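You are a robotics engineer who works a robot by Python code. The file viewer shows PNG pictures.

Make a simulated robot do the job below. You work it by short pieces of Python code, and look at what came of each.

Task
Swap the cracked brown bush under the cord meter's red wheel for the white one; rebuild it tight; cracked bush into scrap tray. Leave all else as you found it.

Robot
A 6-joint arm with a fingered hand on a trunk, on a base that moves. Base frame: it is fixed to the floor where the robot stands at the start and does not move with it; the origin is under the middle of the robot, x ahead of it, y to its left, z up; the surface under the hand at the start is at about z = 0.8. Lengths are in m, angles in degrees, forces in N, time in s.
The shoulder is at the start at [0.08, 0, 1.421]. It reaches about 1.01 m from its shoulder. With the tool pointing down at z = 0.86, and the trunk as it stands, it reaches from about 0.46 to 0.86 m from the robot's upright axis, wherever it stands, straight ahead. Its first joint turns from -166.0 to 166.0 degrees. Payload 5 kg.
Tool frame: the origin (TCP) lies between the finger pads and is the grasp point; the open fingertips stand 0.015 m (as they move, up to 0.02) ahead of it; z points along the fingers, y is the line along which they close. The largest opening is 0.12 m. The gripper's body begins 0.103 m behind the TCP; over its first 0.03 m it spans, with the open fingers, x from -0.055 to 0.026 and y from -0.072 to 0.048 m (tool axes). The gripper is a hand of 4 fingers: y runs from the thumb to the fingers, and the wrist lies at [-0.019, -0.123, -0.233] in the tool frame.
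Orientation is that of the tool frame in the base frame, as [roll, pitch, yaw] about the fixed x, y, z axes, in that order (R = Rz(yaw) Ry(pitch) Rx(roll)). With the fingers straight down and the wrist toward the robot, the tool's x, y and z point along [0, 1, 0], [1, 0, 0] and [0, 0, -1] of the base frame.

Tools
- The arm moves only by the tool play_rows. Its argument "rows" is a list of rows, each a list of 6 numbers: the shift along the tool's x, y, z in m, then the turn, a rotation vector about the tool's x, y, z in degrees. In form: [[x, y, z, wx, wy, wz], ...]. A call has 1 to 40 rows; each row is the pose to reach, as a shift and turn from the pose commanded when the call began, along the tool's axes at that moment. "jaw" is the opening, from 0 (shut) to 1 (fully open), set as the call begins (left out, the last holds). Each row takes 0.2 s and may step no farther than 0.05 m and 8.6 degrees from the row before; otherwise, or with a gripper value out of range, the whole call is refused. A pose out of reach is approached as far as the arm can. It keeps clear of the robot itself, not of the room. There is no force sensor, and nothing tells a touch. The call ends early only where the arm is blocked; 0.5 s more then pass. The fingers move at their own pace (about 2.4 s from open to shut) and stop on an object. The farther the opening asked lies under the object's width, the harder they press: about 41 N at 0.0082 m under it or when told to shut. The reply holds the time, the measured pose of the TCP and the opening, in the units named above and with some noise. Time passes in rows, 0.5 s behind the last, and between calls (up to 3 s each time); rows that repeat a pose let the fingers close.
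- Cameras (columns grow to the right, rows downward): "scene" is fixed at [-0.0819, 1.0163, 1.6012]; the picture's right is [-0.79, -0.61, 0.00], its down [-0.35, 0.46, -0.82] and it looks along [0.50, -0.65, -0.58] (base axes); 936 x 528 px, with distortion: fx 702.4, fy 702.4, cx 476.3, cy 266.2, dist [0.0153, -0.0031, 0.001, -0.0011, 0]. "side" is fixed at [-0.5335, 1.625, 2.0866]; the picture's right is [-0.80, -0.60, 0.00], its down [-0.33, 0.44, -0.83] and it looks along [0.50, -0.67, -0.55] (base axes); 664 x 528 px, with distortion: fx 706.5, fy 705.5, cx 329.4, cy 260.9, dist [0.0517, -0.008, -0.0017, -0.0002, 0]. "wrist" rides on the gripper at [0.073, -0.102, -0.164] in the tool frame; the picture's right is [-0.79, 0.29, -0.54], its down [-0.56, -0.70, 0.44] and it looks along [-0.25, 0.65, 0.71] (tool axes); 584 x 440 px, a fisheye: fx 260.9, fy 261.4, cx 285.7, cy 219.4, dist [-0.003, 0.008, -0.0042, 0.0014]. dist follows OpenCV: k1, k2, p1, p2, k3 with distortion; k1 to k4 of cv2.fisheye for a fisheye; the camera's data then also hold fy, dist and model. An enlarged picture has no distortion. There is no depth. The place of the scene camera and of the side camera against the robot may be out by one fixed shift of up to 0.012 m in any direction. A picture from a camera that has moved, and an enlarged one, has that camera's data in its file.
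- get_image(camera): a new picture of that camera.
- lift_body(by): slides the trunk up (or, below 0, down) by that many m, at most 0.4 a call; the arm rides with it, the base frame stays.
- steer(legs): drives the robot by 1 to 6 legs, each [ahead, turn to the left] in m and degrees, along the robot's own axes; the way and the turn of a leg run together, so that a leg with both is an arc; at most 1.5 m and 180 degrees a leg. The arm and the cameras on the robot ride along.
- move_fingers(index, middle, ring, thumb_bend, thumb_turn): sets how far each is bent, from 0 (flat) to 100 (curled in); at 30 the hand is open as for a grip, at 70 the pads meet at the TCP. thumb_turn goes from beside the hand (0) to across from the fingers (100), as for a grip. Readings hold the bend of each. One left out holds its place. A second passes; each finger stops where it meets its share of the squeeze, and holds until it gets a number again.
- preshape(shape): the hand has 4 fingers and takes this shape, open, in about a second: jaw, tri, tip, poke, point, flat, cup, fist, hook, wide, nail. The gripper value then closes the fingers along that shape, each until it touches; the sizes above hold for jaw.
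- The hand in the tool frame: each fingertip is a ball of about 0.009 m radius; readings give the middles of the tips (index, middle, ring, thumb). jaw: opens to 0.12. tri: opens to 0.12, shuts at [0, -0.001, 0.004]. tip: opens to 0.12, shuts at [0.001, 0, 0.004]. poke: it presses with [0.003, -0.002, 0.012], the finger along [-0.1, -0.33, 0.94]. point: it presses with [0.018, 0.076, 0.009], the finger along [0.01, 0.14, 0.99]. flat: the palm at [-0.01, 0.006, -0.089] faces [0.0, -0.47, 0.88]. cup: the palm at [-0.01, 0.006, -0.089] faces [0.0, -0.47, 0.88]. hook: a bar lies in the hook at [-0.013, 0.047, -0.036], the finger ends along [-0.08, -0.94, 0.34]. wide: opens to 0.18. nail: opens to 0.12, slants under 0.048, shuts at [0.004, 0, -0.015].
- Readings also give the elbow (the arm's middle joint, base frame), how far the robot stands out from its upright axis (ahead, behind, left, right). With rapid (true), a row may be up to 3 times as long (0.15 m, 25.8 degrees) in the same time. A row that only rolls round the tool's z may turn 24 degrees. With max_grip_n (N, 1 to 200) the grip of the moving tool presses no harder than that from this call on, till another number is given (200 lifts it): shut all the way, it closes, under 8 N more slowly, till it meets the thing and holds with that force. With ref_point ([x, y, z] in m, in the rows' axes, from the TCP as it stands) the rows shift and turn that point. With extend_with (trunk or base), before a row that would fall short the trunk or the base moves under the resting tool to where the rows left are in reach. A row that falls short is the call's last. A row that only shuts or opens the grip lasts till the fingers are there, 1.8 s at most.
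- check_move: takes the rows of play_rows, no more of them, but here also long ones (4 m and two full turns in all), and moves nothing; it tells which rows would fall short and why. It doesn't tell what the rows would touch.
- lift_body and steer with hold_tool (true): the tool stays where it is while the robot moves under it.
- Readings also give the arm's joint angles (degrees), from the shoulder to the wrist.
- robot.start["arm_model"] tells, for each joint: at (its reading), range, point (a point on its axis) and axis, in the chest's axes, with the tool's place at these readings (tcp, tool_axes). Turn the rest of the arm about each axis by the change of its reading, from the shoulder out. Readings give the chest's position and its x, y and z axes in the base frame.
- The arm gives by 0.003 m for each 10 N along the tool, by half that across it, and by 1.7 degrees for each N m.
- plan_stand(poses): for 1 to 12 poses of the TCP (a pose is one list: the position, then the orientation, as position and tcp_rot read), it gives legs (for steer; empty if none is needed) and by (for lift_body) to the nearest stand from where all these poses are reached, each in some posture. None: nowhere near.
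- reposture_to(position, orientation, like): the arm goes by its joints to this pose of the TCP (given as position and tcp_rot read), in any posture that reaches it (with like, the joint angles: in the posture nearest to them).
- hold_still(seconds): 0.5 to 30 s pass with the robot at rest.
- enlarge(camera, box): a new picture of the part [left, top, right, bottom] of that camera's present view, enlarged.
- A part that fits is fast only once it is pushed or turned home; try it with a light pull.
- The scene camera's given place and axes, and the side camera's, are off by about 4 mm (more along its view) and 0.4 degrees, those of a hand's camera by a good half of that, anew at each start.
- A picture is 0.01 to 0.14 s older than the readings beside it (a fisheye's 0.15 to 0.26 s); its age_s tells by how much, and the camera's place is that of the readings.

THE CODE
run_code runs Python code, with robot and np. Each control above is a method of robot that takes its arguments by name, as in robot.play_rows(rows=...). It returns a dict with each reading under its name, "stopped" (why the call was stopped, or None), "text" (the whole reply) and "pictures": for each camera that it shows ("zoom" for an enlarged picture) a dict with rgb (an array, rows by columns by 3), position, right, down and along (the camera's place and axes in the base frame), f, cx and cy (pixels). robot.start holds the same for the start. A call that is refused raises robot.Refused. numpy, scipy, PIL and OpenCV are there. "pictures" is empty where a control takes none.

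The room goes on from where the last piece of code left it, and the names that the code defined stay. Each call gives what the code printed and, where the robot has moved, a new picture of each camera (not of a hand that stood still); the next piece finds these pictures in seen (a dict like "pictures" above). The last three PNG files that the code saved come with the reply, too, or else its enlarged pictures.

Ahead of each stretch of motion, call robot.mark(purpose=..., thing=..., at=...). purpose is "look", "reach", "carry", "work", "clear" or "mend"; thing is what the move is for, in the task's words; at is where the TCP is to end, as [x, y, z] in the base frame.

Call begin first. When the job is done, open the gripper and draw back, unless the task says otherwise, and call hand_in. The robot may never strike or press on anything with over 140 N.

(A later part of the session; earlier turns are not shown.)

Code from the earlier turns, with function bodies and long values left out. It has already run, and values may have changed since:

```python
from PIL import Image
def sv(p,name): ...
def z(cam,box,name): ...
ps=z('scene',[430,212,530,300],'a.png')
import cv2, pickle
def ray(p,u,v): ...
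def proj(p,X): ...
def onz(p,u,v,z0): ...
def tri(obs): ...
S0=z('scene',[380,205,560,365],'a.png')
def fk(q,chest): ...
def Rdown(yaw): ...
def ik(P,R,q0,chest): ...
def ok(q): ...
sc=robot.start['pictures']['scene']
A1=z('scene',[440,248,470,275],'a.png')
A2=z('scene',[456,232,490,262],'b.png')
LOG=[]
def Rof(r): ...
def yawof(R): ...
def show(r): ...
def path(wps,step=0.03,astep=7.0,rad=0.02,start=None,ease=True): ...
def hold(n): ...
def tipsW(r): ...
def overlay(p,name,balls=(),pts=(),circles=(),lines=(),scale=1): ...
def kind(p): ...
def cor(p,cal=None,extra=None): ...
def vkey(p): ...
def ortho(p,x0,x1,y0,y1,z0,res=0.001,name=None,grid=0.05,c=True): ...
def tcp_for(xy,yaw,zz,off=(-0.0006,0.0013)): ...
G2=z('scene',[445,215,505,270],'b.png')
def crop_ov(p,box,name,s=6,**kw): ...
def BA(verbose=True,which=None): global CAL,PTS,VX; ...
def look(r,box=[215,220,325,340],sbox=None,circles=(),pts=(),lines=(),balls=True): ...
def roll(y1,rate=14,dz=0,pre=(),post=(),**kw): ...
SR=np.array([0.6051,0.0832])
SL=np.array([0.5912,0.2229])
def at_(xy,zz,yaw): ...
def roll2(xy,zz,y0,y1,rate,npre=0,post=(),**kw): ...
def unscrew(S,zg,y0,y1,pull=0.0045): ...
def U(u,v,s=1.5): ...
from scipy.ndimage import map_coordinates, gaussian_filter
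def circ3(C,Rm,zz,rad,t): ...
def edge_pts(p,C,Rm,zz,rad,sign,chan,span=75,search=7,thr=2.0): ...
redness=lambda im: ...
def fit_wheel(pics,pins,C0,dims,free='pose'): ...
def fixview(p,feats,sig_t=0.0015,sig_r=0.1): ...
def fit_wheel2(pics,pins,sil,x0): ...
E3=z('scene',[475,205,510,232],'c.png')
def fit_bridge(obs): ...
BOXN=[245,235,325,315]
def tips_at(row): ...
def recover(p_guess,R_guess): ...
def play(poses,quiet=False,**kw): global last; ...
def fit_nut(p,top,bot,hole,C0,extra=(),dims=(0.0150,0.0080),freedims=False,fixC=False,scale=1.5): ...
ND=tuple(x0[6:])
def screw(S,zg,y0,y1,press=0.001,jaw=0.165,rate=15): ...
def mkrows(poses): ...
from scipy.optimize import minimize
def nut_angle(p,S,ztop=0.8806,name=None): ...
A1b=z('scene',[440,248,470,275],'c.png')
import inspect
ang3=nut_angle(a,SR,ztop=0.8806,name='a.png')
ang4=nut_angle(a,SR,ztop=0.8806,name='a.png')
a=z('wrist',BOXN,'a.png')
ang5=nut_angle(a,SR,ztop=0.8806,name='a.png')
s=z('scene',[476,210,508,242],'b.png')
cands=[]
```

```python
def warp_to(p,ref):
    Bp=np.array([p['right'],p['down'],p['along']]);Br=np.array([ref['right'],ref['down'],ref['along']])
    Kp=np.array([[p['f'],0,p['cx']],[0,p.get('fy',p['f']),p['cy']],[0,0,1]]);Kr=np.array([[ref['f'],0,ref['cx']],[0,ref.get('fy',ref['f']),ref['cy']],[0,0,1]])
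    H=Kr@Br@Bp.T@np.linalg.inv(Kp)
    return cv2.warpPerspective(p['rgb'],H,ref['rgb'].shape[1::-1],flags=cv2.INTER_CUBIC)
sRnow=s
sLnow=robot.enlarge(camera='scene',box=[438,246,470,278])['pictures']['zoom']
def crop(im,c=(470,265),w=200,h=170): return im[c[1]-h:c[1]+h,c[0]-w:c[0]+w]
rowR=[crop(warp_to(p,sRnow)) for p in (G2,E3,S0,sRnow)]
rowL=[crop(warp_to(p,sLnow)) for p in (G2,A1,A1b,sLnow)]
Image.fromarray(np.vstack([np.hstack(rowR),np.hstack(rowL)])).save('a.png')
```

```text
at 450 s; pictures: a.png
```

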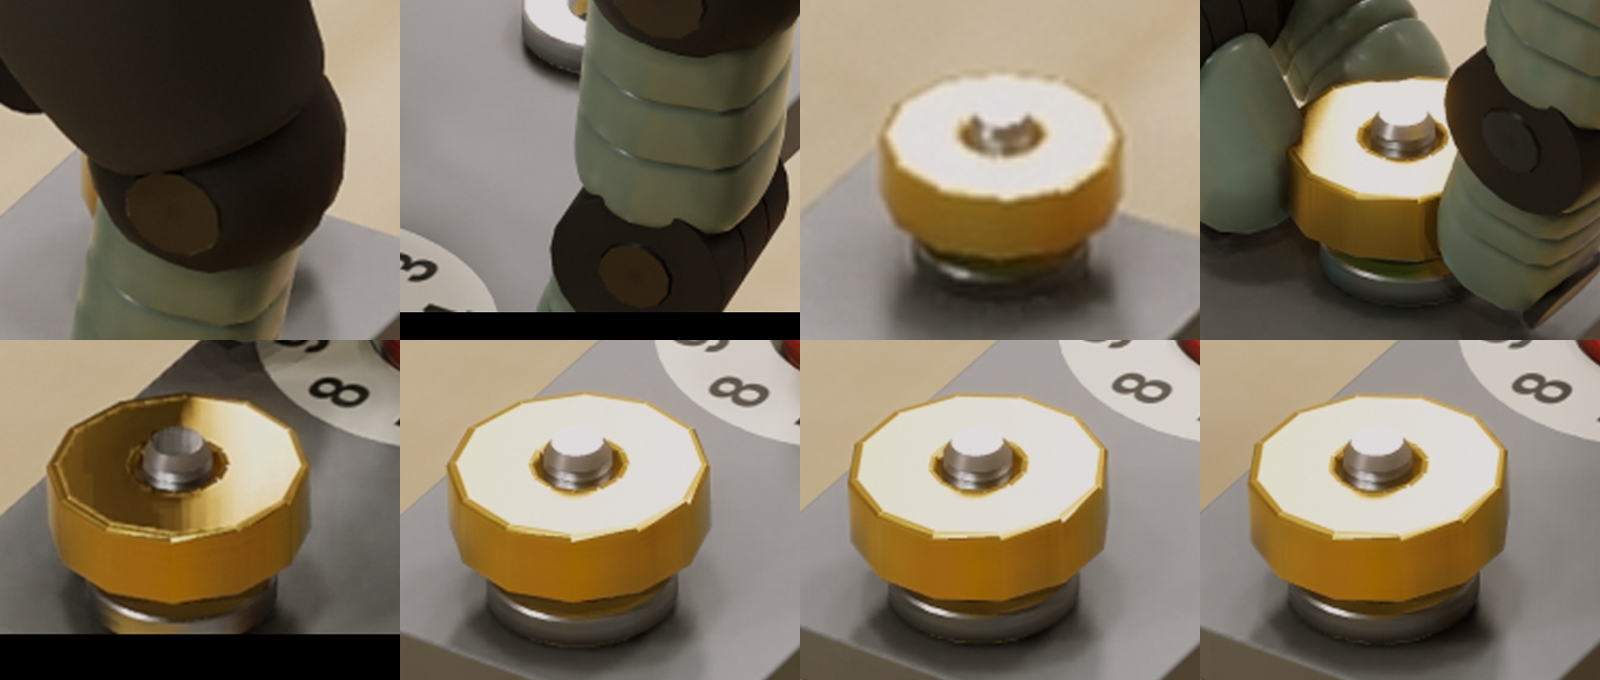

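```python
def nut_z(p,S,name=None,sig=1.0,mask=None):
    q=cor(p);im=p['rgb'].astype(float);gold=im[...,0]+0.6*im[...,1]-1.6*im[...,2]
    G=[np.gradient(gaussian_filter(c,sig)) for c in (gold,im.mean(2))]
    rt=np.array(q['right']);rt=np.array([rt[0],rt[1],0]);rt/=np.linalg.norm(rt)
    def outline(x):
        tt=np.radians(x[2]*10)+np.arange(13)*np.pi/6;C=np.array([S[0],S[1],0.8806+x[1]/1000])+rt*x[0]/1000
        return circ3(C,np.eye(3),-0.0005,ND[0],tt),circ3(C,np.eye(3),-0.0005-ND[1],ND[0],tt),C
    def score(x):
        Tt,Bb,C=outline(x);tot=0;v=q['position']-C
        for M,isb in ((Tt,0),(Bb,1)):
            P=proj(q,M);fr=np.linspace(0.05,0.95,16)[:,None]
            for i in range(12):
                front=((M[i]+M[i+1])/2-C)[:2]@v[:2]>0.003
                if isb!=front: continue   # silhouette edges only
                e=P[i+1]-P[i];n=np.array([-e[1],e[0]])/np.linalg.norm(e);L=(P[i]+fr*e).T[::-1]
                g=sum(np.abs(map_coordinates(gg[1],L,order=3,prefilter=False)*n[0]+map_coordinates(gg[0],L,order=3,prefilter=False)*n[1]) for gg in G)
                tot+=np.sqrt(g).mean()
        return -tot
    cand=sorted((score([a_,b_,c_]),a_,b_,c_) for a_ in np.arange(-0.6,0.61,0.2) for b_ in np.arange(-1,1.01,0.2) for c_ in np.arange(0,3,0.3))[:4]
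    best=min((minimize(score,c[1:],method='Nelder-Mead',options=dict(xatol=0.003,fatol=1e-4,initial_simplex=np.array(c[1:])+np.r_[np.zeros((1,3)),np.eye(3)*0.15])) for c in cand),key=lambda s:s.fun)
    if name: overlay(q,name,lines=outline(best.x)[:2],scale=1.5)
    return np.round([best.x[0],best.x[1],best.x[2]*10%30,best.fun],3)
print('L start',nut_z(A1,SL,'a.png',1.5)); print('L G2',nut_z(G2,SL,None,1.0)); print('L S0',nut_z(S0,SL,None,0.6)); print('L ps',nut_z(ps,SL,None,0.7))
print('L after',nut_z(A1b,SL,None,1.5)); print('L now',nut_z(sLnow,SL,'b.png',1.5))
print('R S0',nut_z(S0,SR,None,0.6)); print('R ps',nut_z(ps,SR,None,0.7)); print('R now',nut_z(sRnow,SR,'c.png',1.5))
```

```text
L start [ -0.067   1.203   6.442 -58.269]
L G2 [ -0.135   0.992   5.685 -68.564]
L S0 [  0.495   0.795  13.655 -66.694]
L ps [ -0.306   0.815   5.366 -63.794]
L after [ -0.035   1.16   18.773 -59.739]
L now [ -0.038   1.076  19.138 -58.737]
R S0 [ -0.035   1.114   1.467 -66.297]
R ps [  0.132   0.948  10.939 -62.711]
R now [  0.578   0.671   1.325 -31.205]
at 450 s; pictures: a.png, b.png, c.png
```

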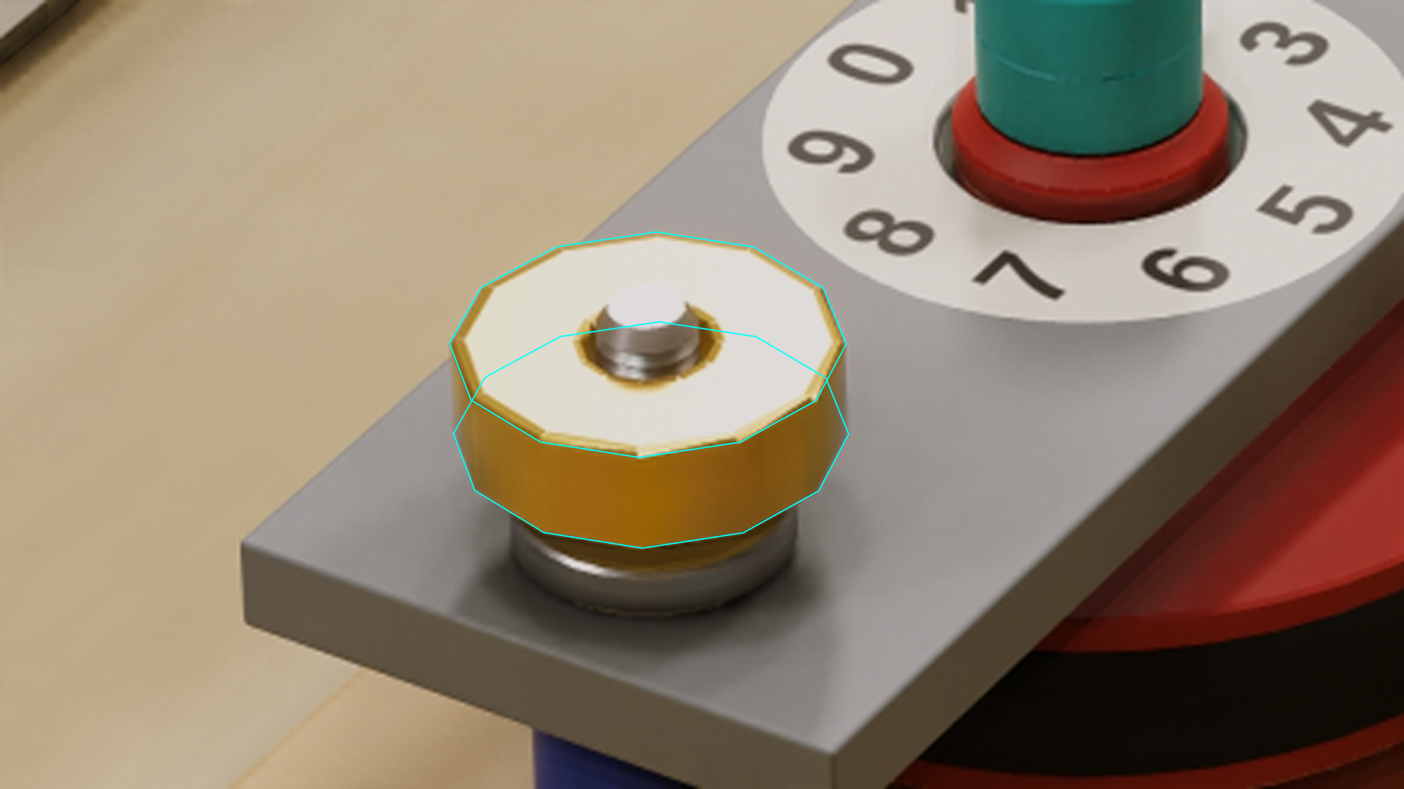

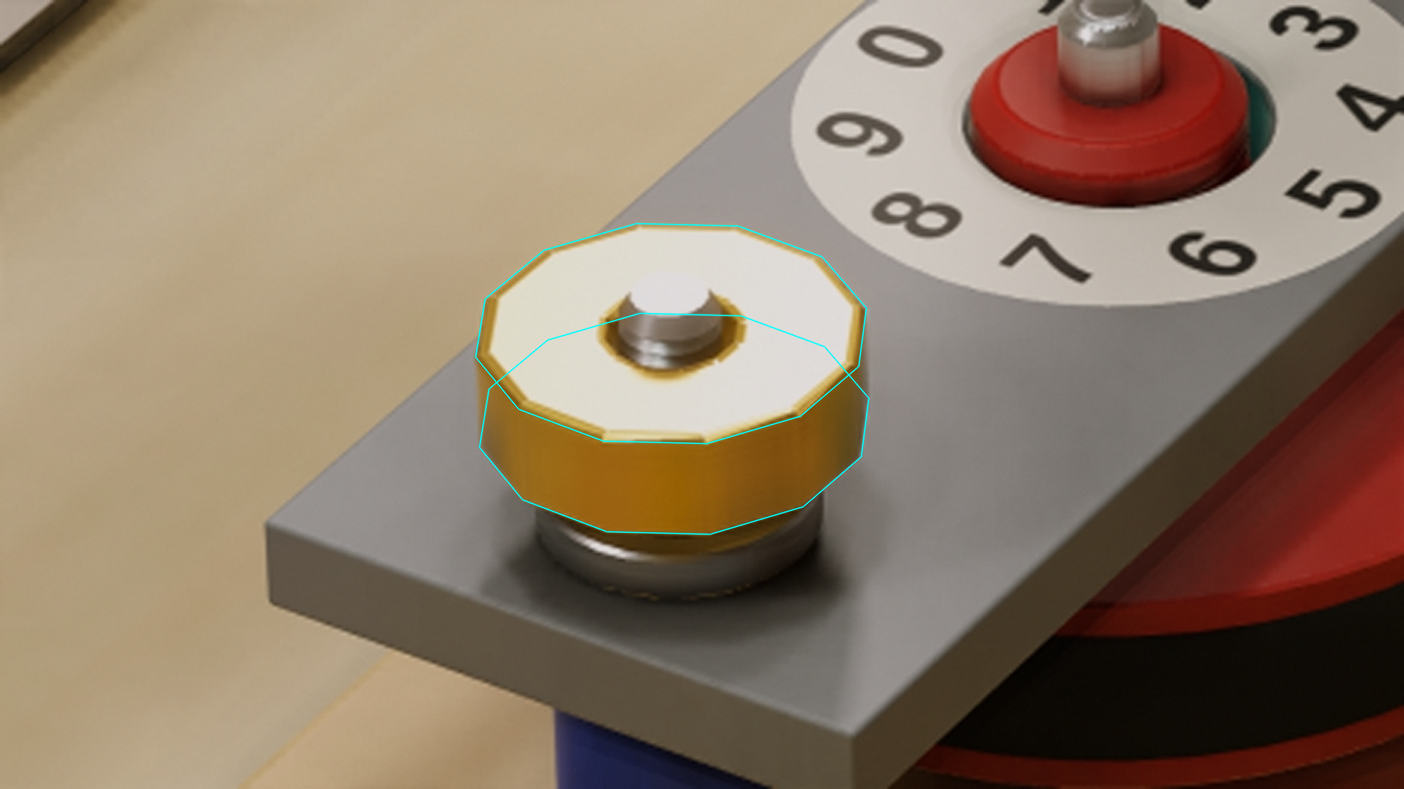

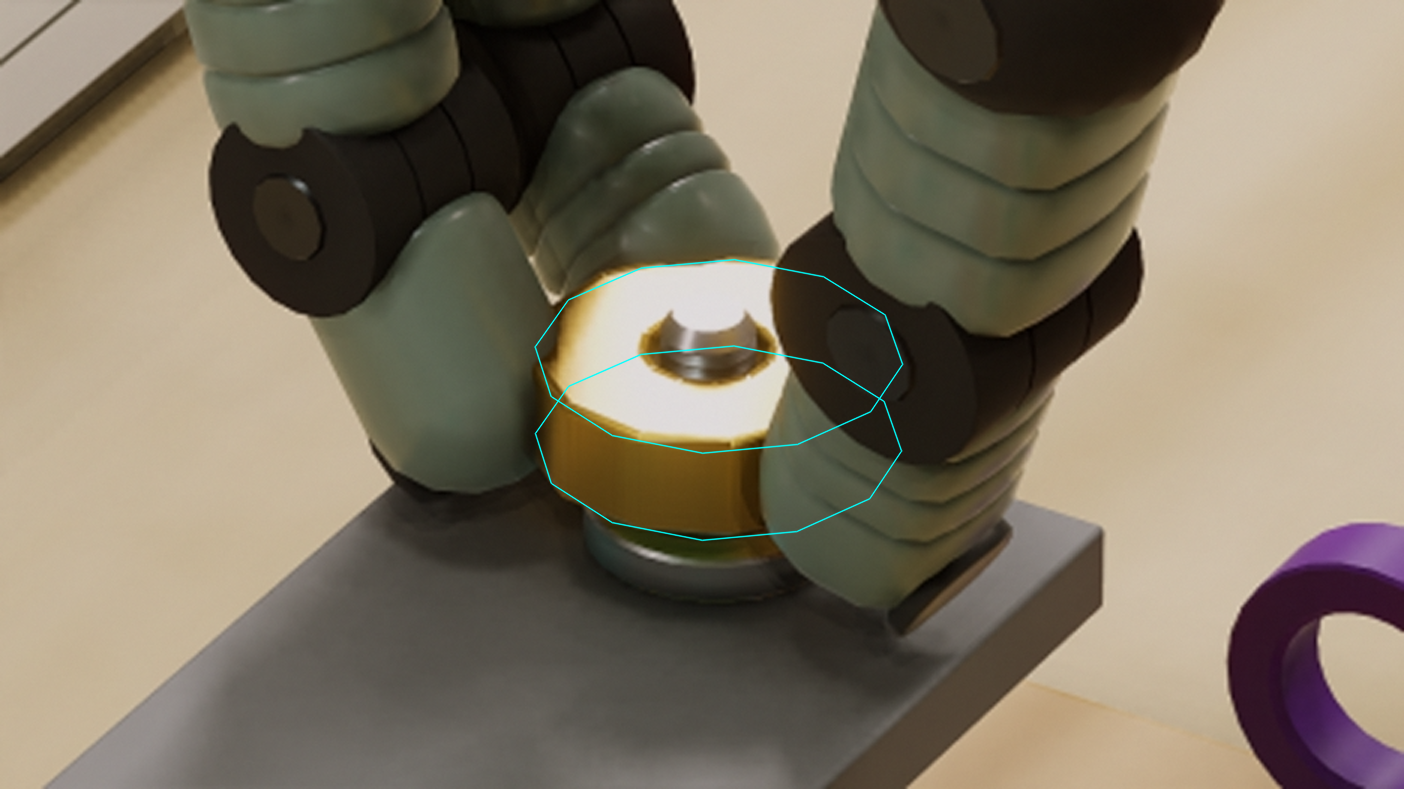

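```python
for rr,p_,R_ in LOG:
    if np.linalg.norm(p_[:2]-SL)<0.003 and p_[2]<0.8815 and rr['clock']>300 or np.linalg.norm(p_[:2]-SR)<0.003 and rr['clock']>430:
        print(round(rr['clock'],1),np.round(p_,4),round(yawof(R_),1),np.round(rr['tcp_rot'],1),round(rr['gripper_width'],4),np.round(np.array(rr['fingertips'] if not isinstance(rr['fingertips'],dict) else list(rr['fingertips'].values()))[[0,1,3]]*1000,1).tolist())
```

```text
344.2 [0.5912 0.2229 0.8812] 18.0 [179.8  -0.2  18. ] 0.0205 [[11.2, 17.7, 5.5], [-11.1, 18.7, 5.5], [-0.2, -22.0, 3.4]]
348.0 [0.5912 0.2229 0.881 ] 150.0 [179.9   0.3 150.1] 0.0383 [[12.8, 28.4, 4.7], [-10.9, 29.3, 4.3], [-0.7, -30.1, 4.4]]
351.1 [0.5912 0.2229 0.881 ] 100.0 [179.7  -0.2  99.8] 0.0204 [[10.8, 17.8, 4.6], [-11.2, 18.1, 4.5], [-1.2, -22.9, 3.1]]
352.9 [0.5912 0.2229 0.881 ] 60.0 [-180.    -0.1   60.1] 0.0201 [[10.8, 17.8, 4.6], [-10.6, 19.9, 4.9], [-0.1, -21.5, 3.5]]
354.4 [0.5912 0.2229 0.881 ] 40.0 [180.   -0.1  40.1] 0.0208 [[11.4, 19.4, 5.5], [-11.0, 19.0, 4.4], [-1.7, -22.1, 2.9]]
356.5 [0.5912 0.2229 0.881 ] 20.0 [179.7  -0.1  20.1] 0.0177 [[12.2, 17.1, 4.4], [-11.2, 17.3, 4.3], [-4.0, -19.2, 3.9]]
358.1 [0.5912 0.2229 0.881 ] 20.0 [179.8  -0.1  20. ] 0.0428 [[11.8, 28.9, 3.9], [-11.9, 31.3, 4.2], [0.4, -31.8, 2.4]]
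433.1 [0.6051 0.0832 0.8814] -162.0 [-180.     0.1 -161.9] 0.0409 [[12.1, 29.3, 4.1], [-11.2, 29.2, 4.0], [-0.4, -30.6, 3.5]]
437.4 [0.6051 0.0832 0.881 ] 56.0 [179.8  -0.1  55.6] 0.023 [[12.3, 18.6, 3.4], [-10.1, 19.5, 3.5], [1.2, -19.7, 2.9]]
439.5 [0.6051 0.0832 0.881 ] 12.0 [179.5   0.   12. ] 0.0238 [[10.3, 17.7, 3.8], [-10.9, 19.1, 3.9], [1.2, -19.7, 2.9]]
443.6 [0.6051 0.0832 0.881 ] 162.0 [-179.9    0.1  162.2] 0.0398 [[10.1, 29.4, 5.2], [-10.5, 29.1, 5.3], [-0.4, -29.9, 3.1]]
446.5 [0.6051 0.0832 0.881 ] 122.0 [-179.8    0.   122. ] 0.0225 [[10.7, 16.8, 3.6], [-11.3, 19.4, 3.9], [-0.1, -20.4, 2.8]]
448.6 [0.6051 0.0832 0.881 ] 96.0 [-179.9   -0.3   96.3] 0.0178 [[12.0, 16.3, 4.4], [-13.1, 18.6, 4.1], [-1.1, -19.6, 2.9]]
450.0 [0.6051 0.0832 0.881 ] 76.0 [179.8  -0.4  76.4] 0.0177 [[12.0, 16.3, 4.4], [-11.7, 17.9, 4.1], [-3.0, -19.0, 2.8]]
at 450 s; pictures: none, as the robot has not moved
```

```python
r=roll2(SR,0.8810,76,63,5,post=[at_(SR,0.8810,63)])
a=z('wrist',BOXN,'a.png'); ang6=nut_angle(a,SR,ztop=0.8812,name='a.png')
print(ang6,'expected if following',(ang5-13)%30)
s=z('scene',[476,210,508,242],'b.png')
```

```text
t 451.1 stop None pos [0.6063, 0.0862, 0.8796] rot [179.8, -0.4, 63.7] err mm [ 1.2  3.  -1.4] erot [ 0.3 -0.4  0.7] w 0.0178
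   tips [[0.0112, 0.0153, 0.0031], [-0.0122, 0.0192, 0.0039], [-0.0326, -0.0048, -0.0777], [-0.0029, -0.019, 0.0015]] q [-16.6, 7.7, 0.0, 104.2, -24.2, -83.2, 39.8] chest [0.0001, -0.0002, 1.4222]
2.6 expected if following 29.6
at 451 s; pictures: scene, wrist, side, a.png, b.png
```

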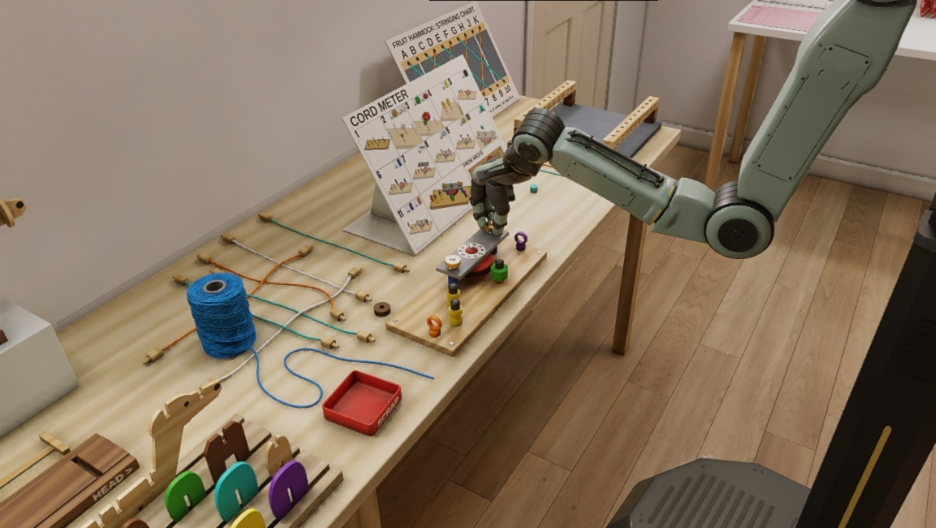

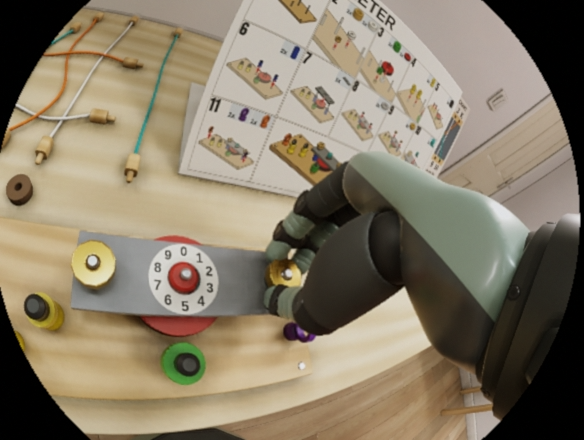

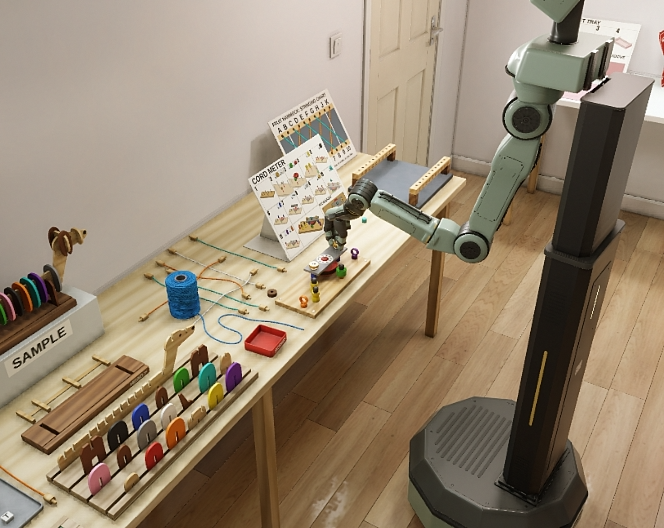

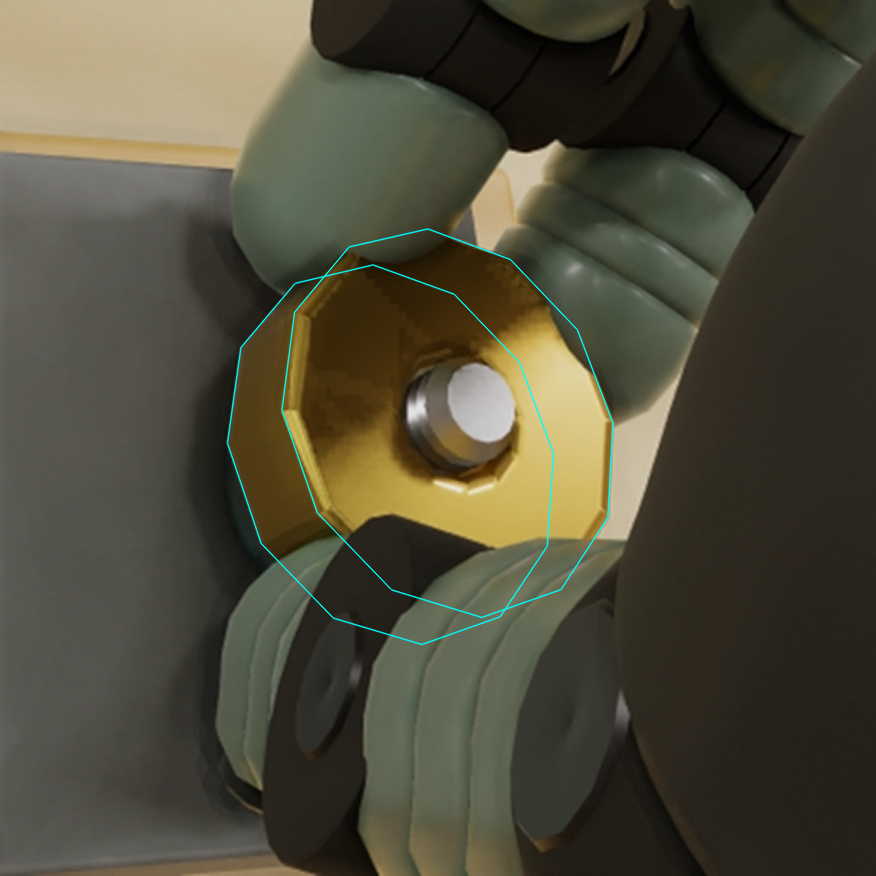

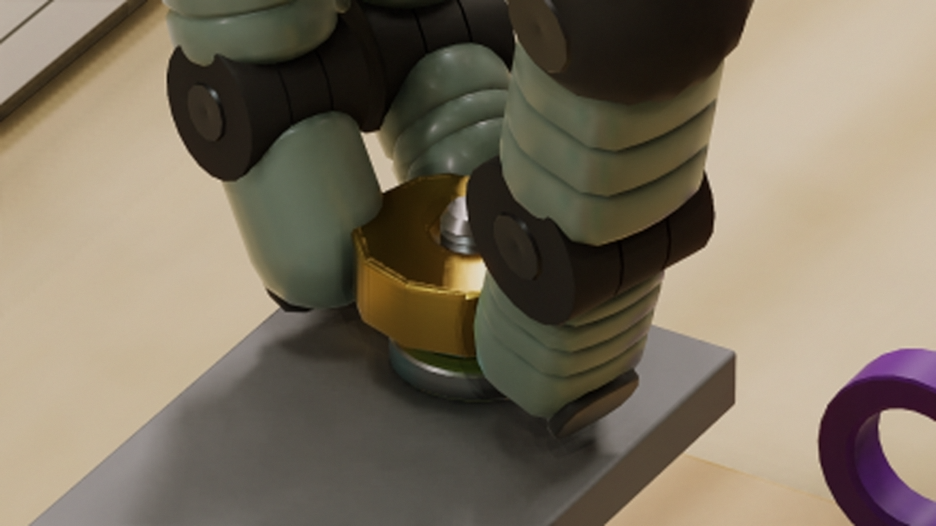

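```python
t1=z('scene',[518,176,550,200],'a.png'); overlay(cor(t1),'a.png',circles=[([0.6906,-0.1962,0.815],0.009),([0.6906,-0.1962,0.80],0.009)])
t2=z('side',[350,206,380,232],'b.png'); overlay(cor(t2),'b.png',circles=[([0.6906,-0.1962,0.815],0.009),([0.6906,-0.1962,0.80],0.009)])
Image.fromarray(A2['rgb']).save('c.png')
for rr,p_,R_ in LOG[:14]:
    print(round(rr['clock'],1),np.round(p_,4),round(yawof(R_),1),np.round(rr['position'],4),round(rr['gripper_width'],4),rr['shape'],np.round(np.array(rr['fingertips'] if not isinstance(rr['fingertips'],dict) else list(rr['fingertips'].values()))[[0,1,3]]*1000,1).tolist())
```

```text
3.5 [0.5926 0.157  0.93  ] 95.6 [0.5928 0.1567 0.9306] 0.0449 tri [[10.8, 30.7, 5.7], [-12.1, 31.3, 5.2], [-0.7, -32.9, 4.0]]
4.9 [0.5912 0.1656 0.883 ] 95.8 [0.5906 0.166  0.8818] 0.0311 tri [[11.8, 25.8, 4.7], [-10.9, 26.1, 5.1], [-0.1, -26.7, 4.0]]
6.3 [0.5954 0.1606 0.8825] 95.8 [0.5956 0.1625 0.883 ] 0.0311 tri [[11.8, 25.8, 4.7], [-10.9, 26.1, 5.1], [-0.1, -26.7, 4.0]]
8.2 [0.5954 0.1606 0.8825] 95.8 [0.5955 0.1627 0.8826] 0.0069 tri [[11.5, 6.9, 3.2], [-12.1, 15.0, 5.5], [1.0, -12.1, 2.8]]
10.7 [0.5954 0.1606 0.9125] 95.8 [0.5948 0.1612 0.9107] 0.0054 tri [[10.7, 6.4, 4.7], [-10.5, 16.3, 4.4], [1.0, -12.1, 2.8]]
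14.4 [ 0.68   -0.19    0.8175] 95.8 [ 0.6799 -0.1899  0.8193] 0.0038 tri [[8.9, -1.5, 1.3], [-13.9, 16.0, 5.4], [-0.2, -9.8, 3.0]]
15.1 [ 0.68   -0.19    0.8145] 95.8 [ 0.68   -0.1911  0.8159] 0.0039 tri [[9.5, -3.2, 0.8], [-10.9, 17.2, 5.6], [-1.1, -10.9, 3.0]]
16.8 [ 0.68   -0.19    0.8145] 95.8 [ 0.6801 -0.1906  0.8146] 0.0404 tri [[12.1, 27.9, 5.0], [-12.3, 28.7, 5.0], [0.0, -29.5, 2.9]]
19.8 [0.6047 0.0846 0.91  ] 20.0 [0.605 0.083 0.907] 0.0445 tri [[11.8, 30.5, 5.2], [-11.8, 31.3, 4.6], [-0.2, -32.8, 3.1]]
21.0 [0.6054 0.0847 0.8815] 20.0 [0.6044 0.085  0.8816] 0.0445 tri [[11.8, 30.5, 5.2], [-11.8, 31.3, 4.6], [-0.2, -32.8, 3.1]]
22.2 [0.6048 0.0823 0.881 ] 20.0 [0.6018 0.0848 0.8809] 0.0224 tri [[11.3, 20.4, 3.8], [-11.7, 16.2, 1.8], [0.4, -19.3, 2.5]]
25.7 [0.6048 0.0823 0.881 ] -170.0 [0.6082 0.0834 0.8834] 0.0201 tri [[10.6, 19.7, 5.1], [-12.0, 16.1, 3.9], [-0.6, -20.6, 3.5]]
27.3 [0.6048 0.0823 0.881 ] -170.0 [0.6042 0.0842 0.881 ] 0.0391 tri [[10.4, 29.6, 3.9], [-11.8, 29.1, 5.5], [0.2, -29.8, 3.7]]
30.4 [0.6051 0.0832 0.882 ] 12.0 [0.6048 0.0838 0.8833] 0.0391 tri [[10.4, 29.6, 3.9], [-11.8, 29.1, 5.5], [0.2, -29.8, 3.7]]
at 451 s; pictures: a.png, b.png, c.png
```

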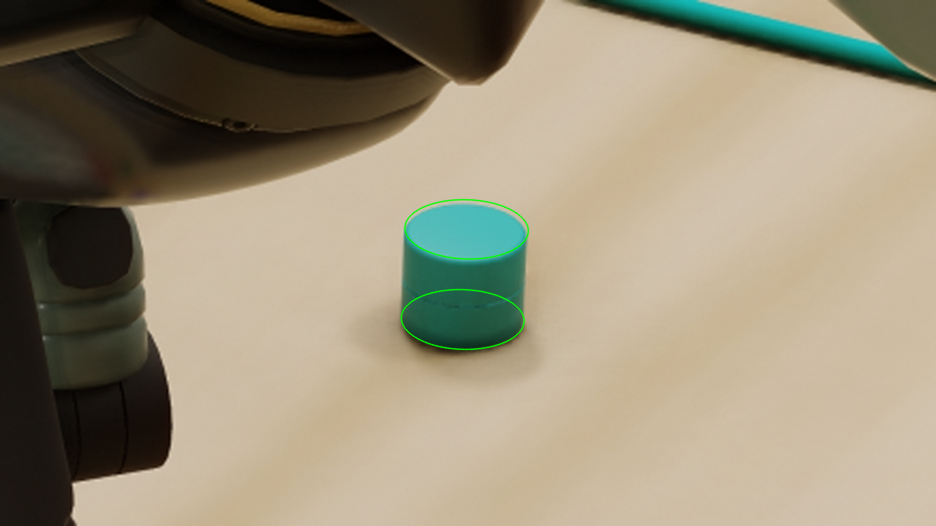

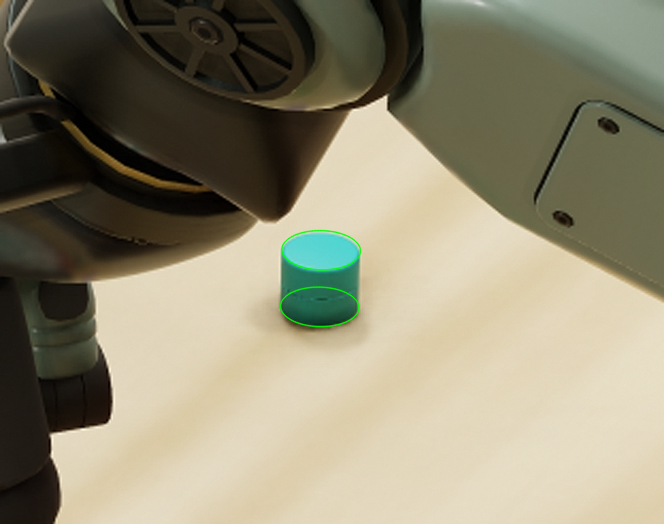

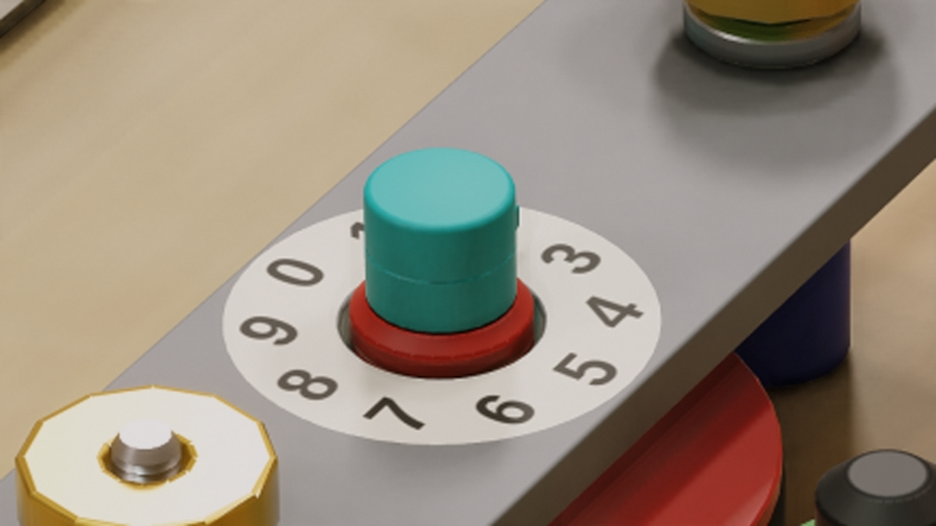

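```python
res=[]
for k,v in list(globals().items()):
    if isinstance(v,dict) and 'rgb' in v and 'position' in v and v['position'][0]>0.2:
        try:
            X=PTS['tealT'];d=X-np.array(v['position'])
            if d@np.array(v['along'])<=0: continue
            u=proj(cor(v),X)[0];h,w=v['rgb'].shape[:2]
            if 10<u[0]<w-10 and 10<u[1]<h-10: res.append((v['f']/np.linalg.norm(d)/1000,k,np.round(u),np.round(v['position'],3)))
        except Exception as e: pass
for x_ in sorted(res,key=lambda t:-t[0])[:12]: print(x_)
tiles=[]
for x_ in sorted(res,key=lambda t:-t[0])[:8]:
    p=globals()[x_[1]]
    if 'model' in p and p.get('model'): print(x_[1],'fisheye')
    g=np.linspace(-0.02,0.02,320);XX,YY=np.meshgrid(g,g)
    W=np.c_[PTS['tealT'][0]-YY.ravel(),PTS['tealT'][1]-XX.ravel(),np.full(XX.size,0.807)]
    uv=proj(cor(p),W).astype(np.float32).reshape(320,320,2)
    tiles.append(cv2.remap(np.ascontiguousarray(p['rgb']),uv[...,0],uv[...,1],cv2.INTER_CUBIC))
while len(tiles)<8: tiles.append(np.zeros((320,320,3),np.uint8))
Image.fromarray(np.vstack([np.hstack(tiles[:4]),np.hstack(tiles[4:])])).save('a.png')
```

```text
(np.float64(4.689795984988277), 'L4', array([313., 295.]), array([0.638, 0.204, 1.044]))
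(np.float64(2.8919747718248394), 'N2', array([493., 384.]), array([0.491, 0.205, 1.024]))
(np.float64(0.6483486196686472), 'wr', array([274., 255.]), array([ 0.473, -0.079,  1.132]))
(np.float64(0.599393204538435), 'pw', array([507., 550.]), array([ 0.473, -0.079,  1.132]))
(np.float64(0.4799677193442925), 'WH', array([410., 351.]), array([0.484, 0.221, 1.095]))
wr fisheye
WH fisheye
at 451 s; pictures: a.png
```

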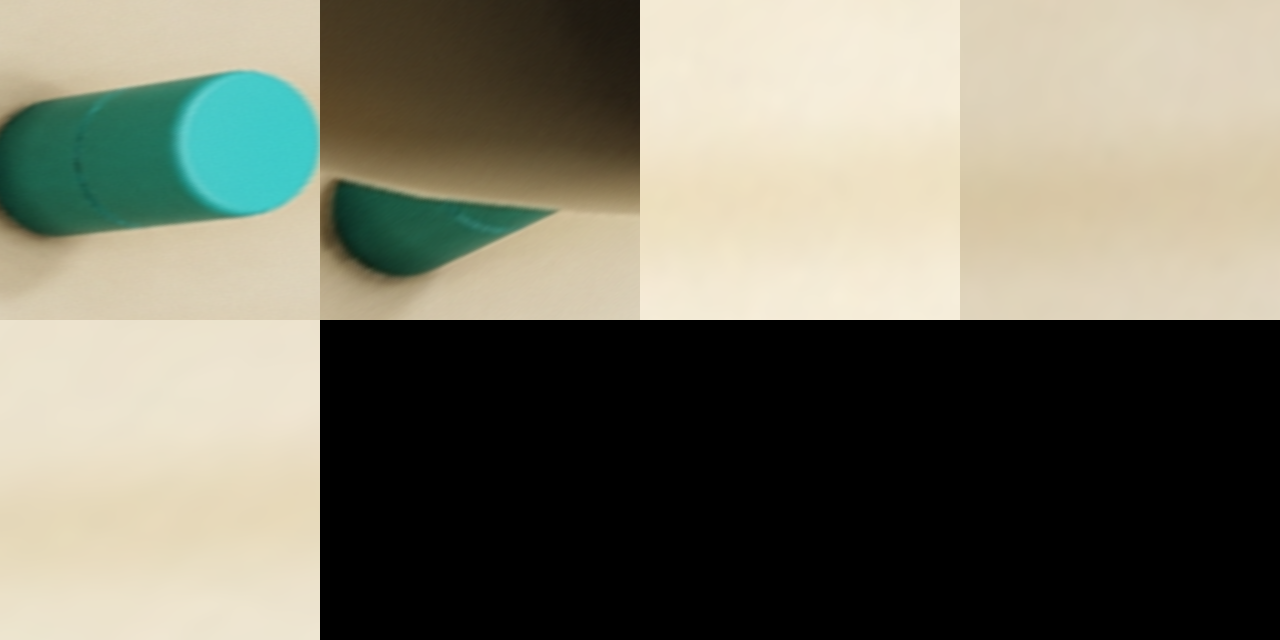

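```python
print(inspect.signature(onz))
c=z('wrist',[150,20,450,300],'a.png')
c2=z('scene',[400,130,600,270],'b.png')
overlay(cor(sc),'c.png',pts=[np.array([x_,y_,0.8]) for x_ in (0.7,0.75,0.8) for y_ in (-0.2,-0.1,0,0.1,0.2)],scale=1.5)
```

```text
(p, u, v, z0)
at 451 s; pictures: a.png, b.png, c.png
```

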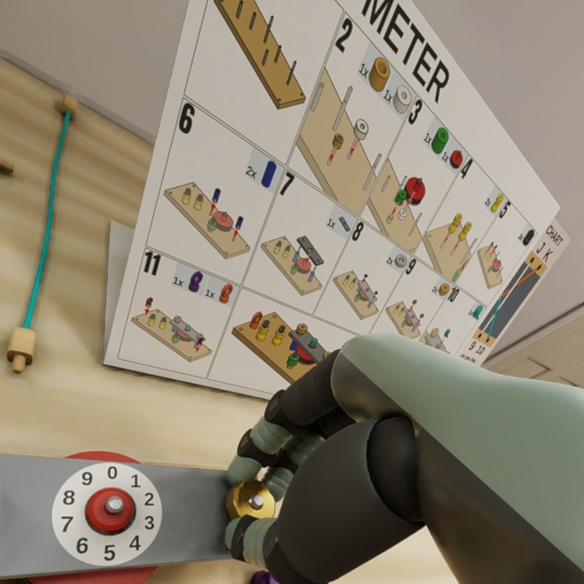

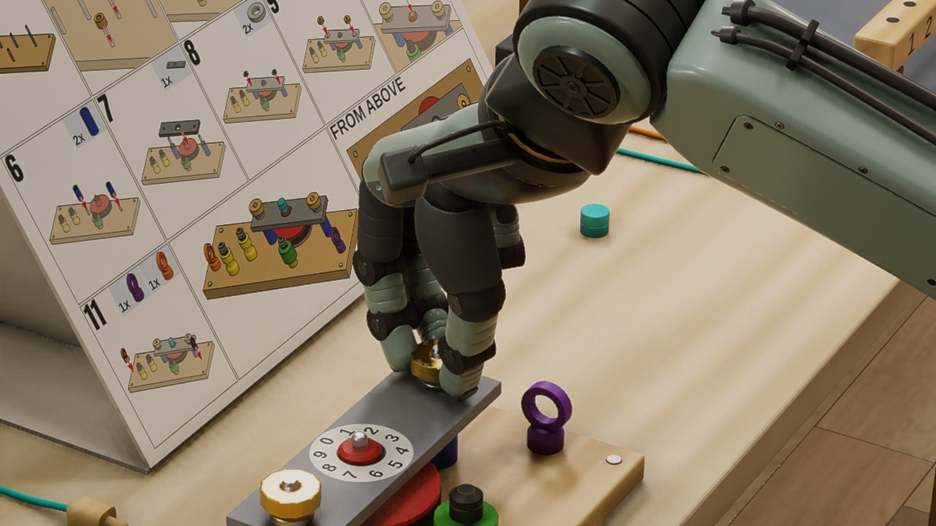

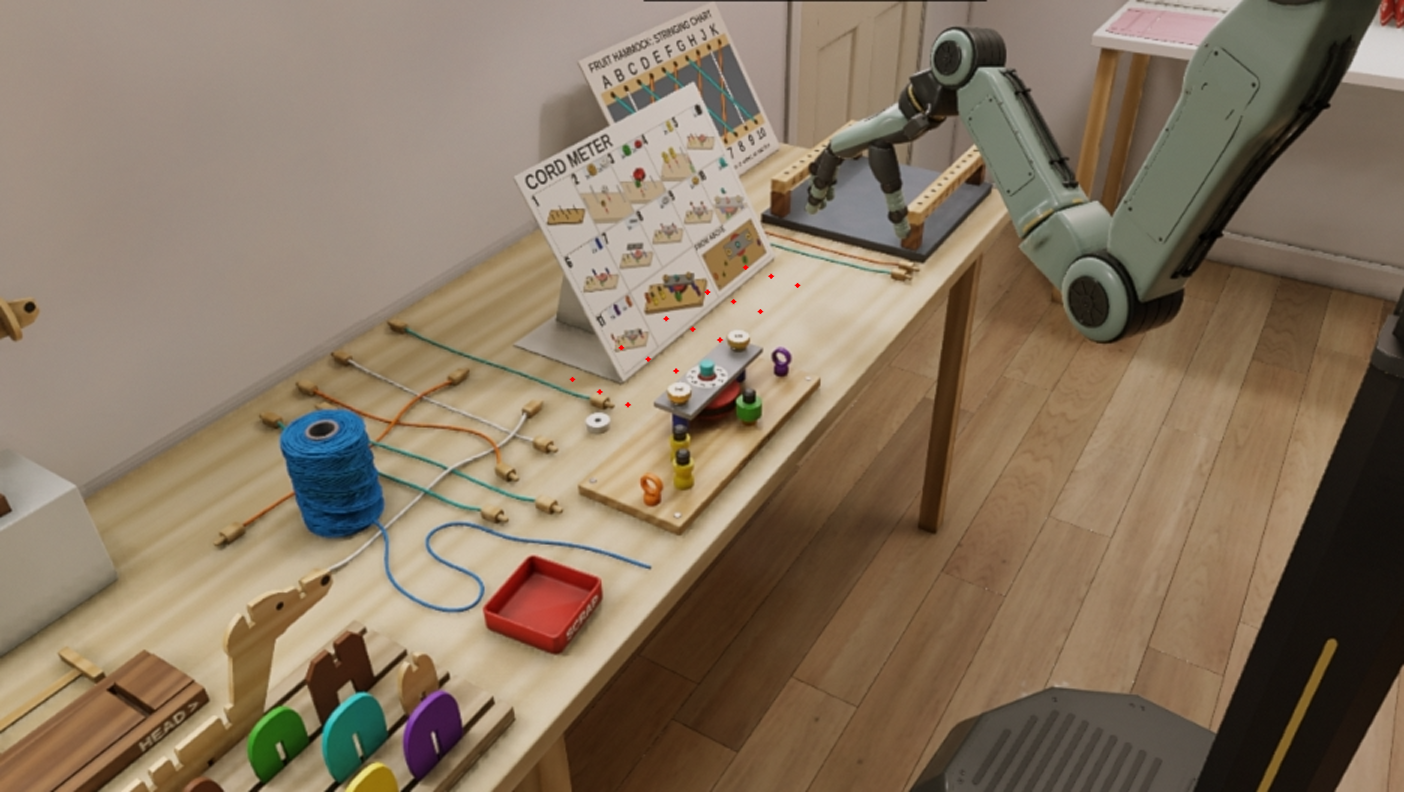

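```python
robot.mark(purpose="clear",thing="right nut",at=[SR[0],SR[1],0.915])
r=play([at_(SR,0.8810,63.5)]*3+[at_(SR,0.884,64)],jaw=0.30,quiet=True)
print(r['gripper_width'])
TP=(0.6906,-0.1962); YP=115
Gp=tcp_for(TP,YP,0.8148,(-0.0005,0.0013))
robot.mark(purpose="reach",thing="teal pointer",at=[float(v) for v in Gp])
wps=[at_(SR,0.920,68),(np.array([0.66,-0.08,0.915]),Rdown(98)),(Gp+[0,0,0.06],Rdown(YP)),(Gp+[0,0,0.026],Rdown(YP))]
P=path(wps,step=0.032,astep=7.5,rad=0.03);P=P+[P[-1]]
r=play(P)
a,s=look(r,[225,230,325,330],circles=[([TP[0],TP[1],0.8145],0.009),([TP[0],TP[1],0.80],0.009)])
sR=z('scene',[476,210,508,242],'c.png')
print('R now',nut_z(sR,SR,'c.png',1.5))
```

```text
0.0377
t 455.7 stop None pos [0.6885, -0.1957, 0.8412] rot [-180.0, 0.0, 115.0] err mm [-0.7  0.6  0.4] erot [-0.  0.  0.] w 0.0368
   tips [[0.0115, 0.0269, 0.0055], [-0.0112, 0.0272, 0.003], [-0.0326, -0.0085, -0.0648], [0.0, -0.0294, 0.0042]] q [27.7, 28.5, 0.0, 66.7, 30.1, -73.1, -55.9] chest [0.0003, -0.0, 1.4199]
R now [ -0.272   1.402   4.336 -54.79 ]
at 456 s; pictures: scene, wrist, side, a.png, b.png, c.png
```

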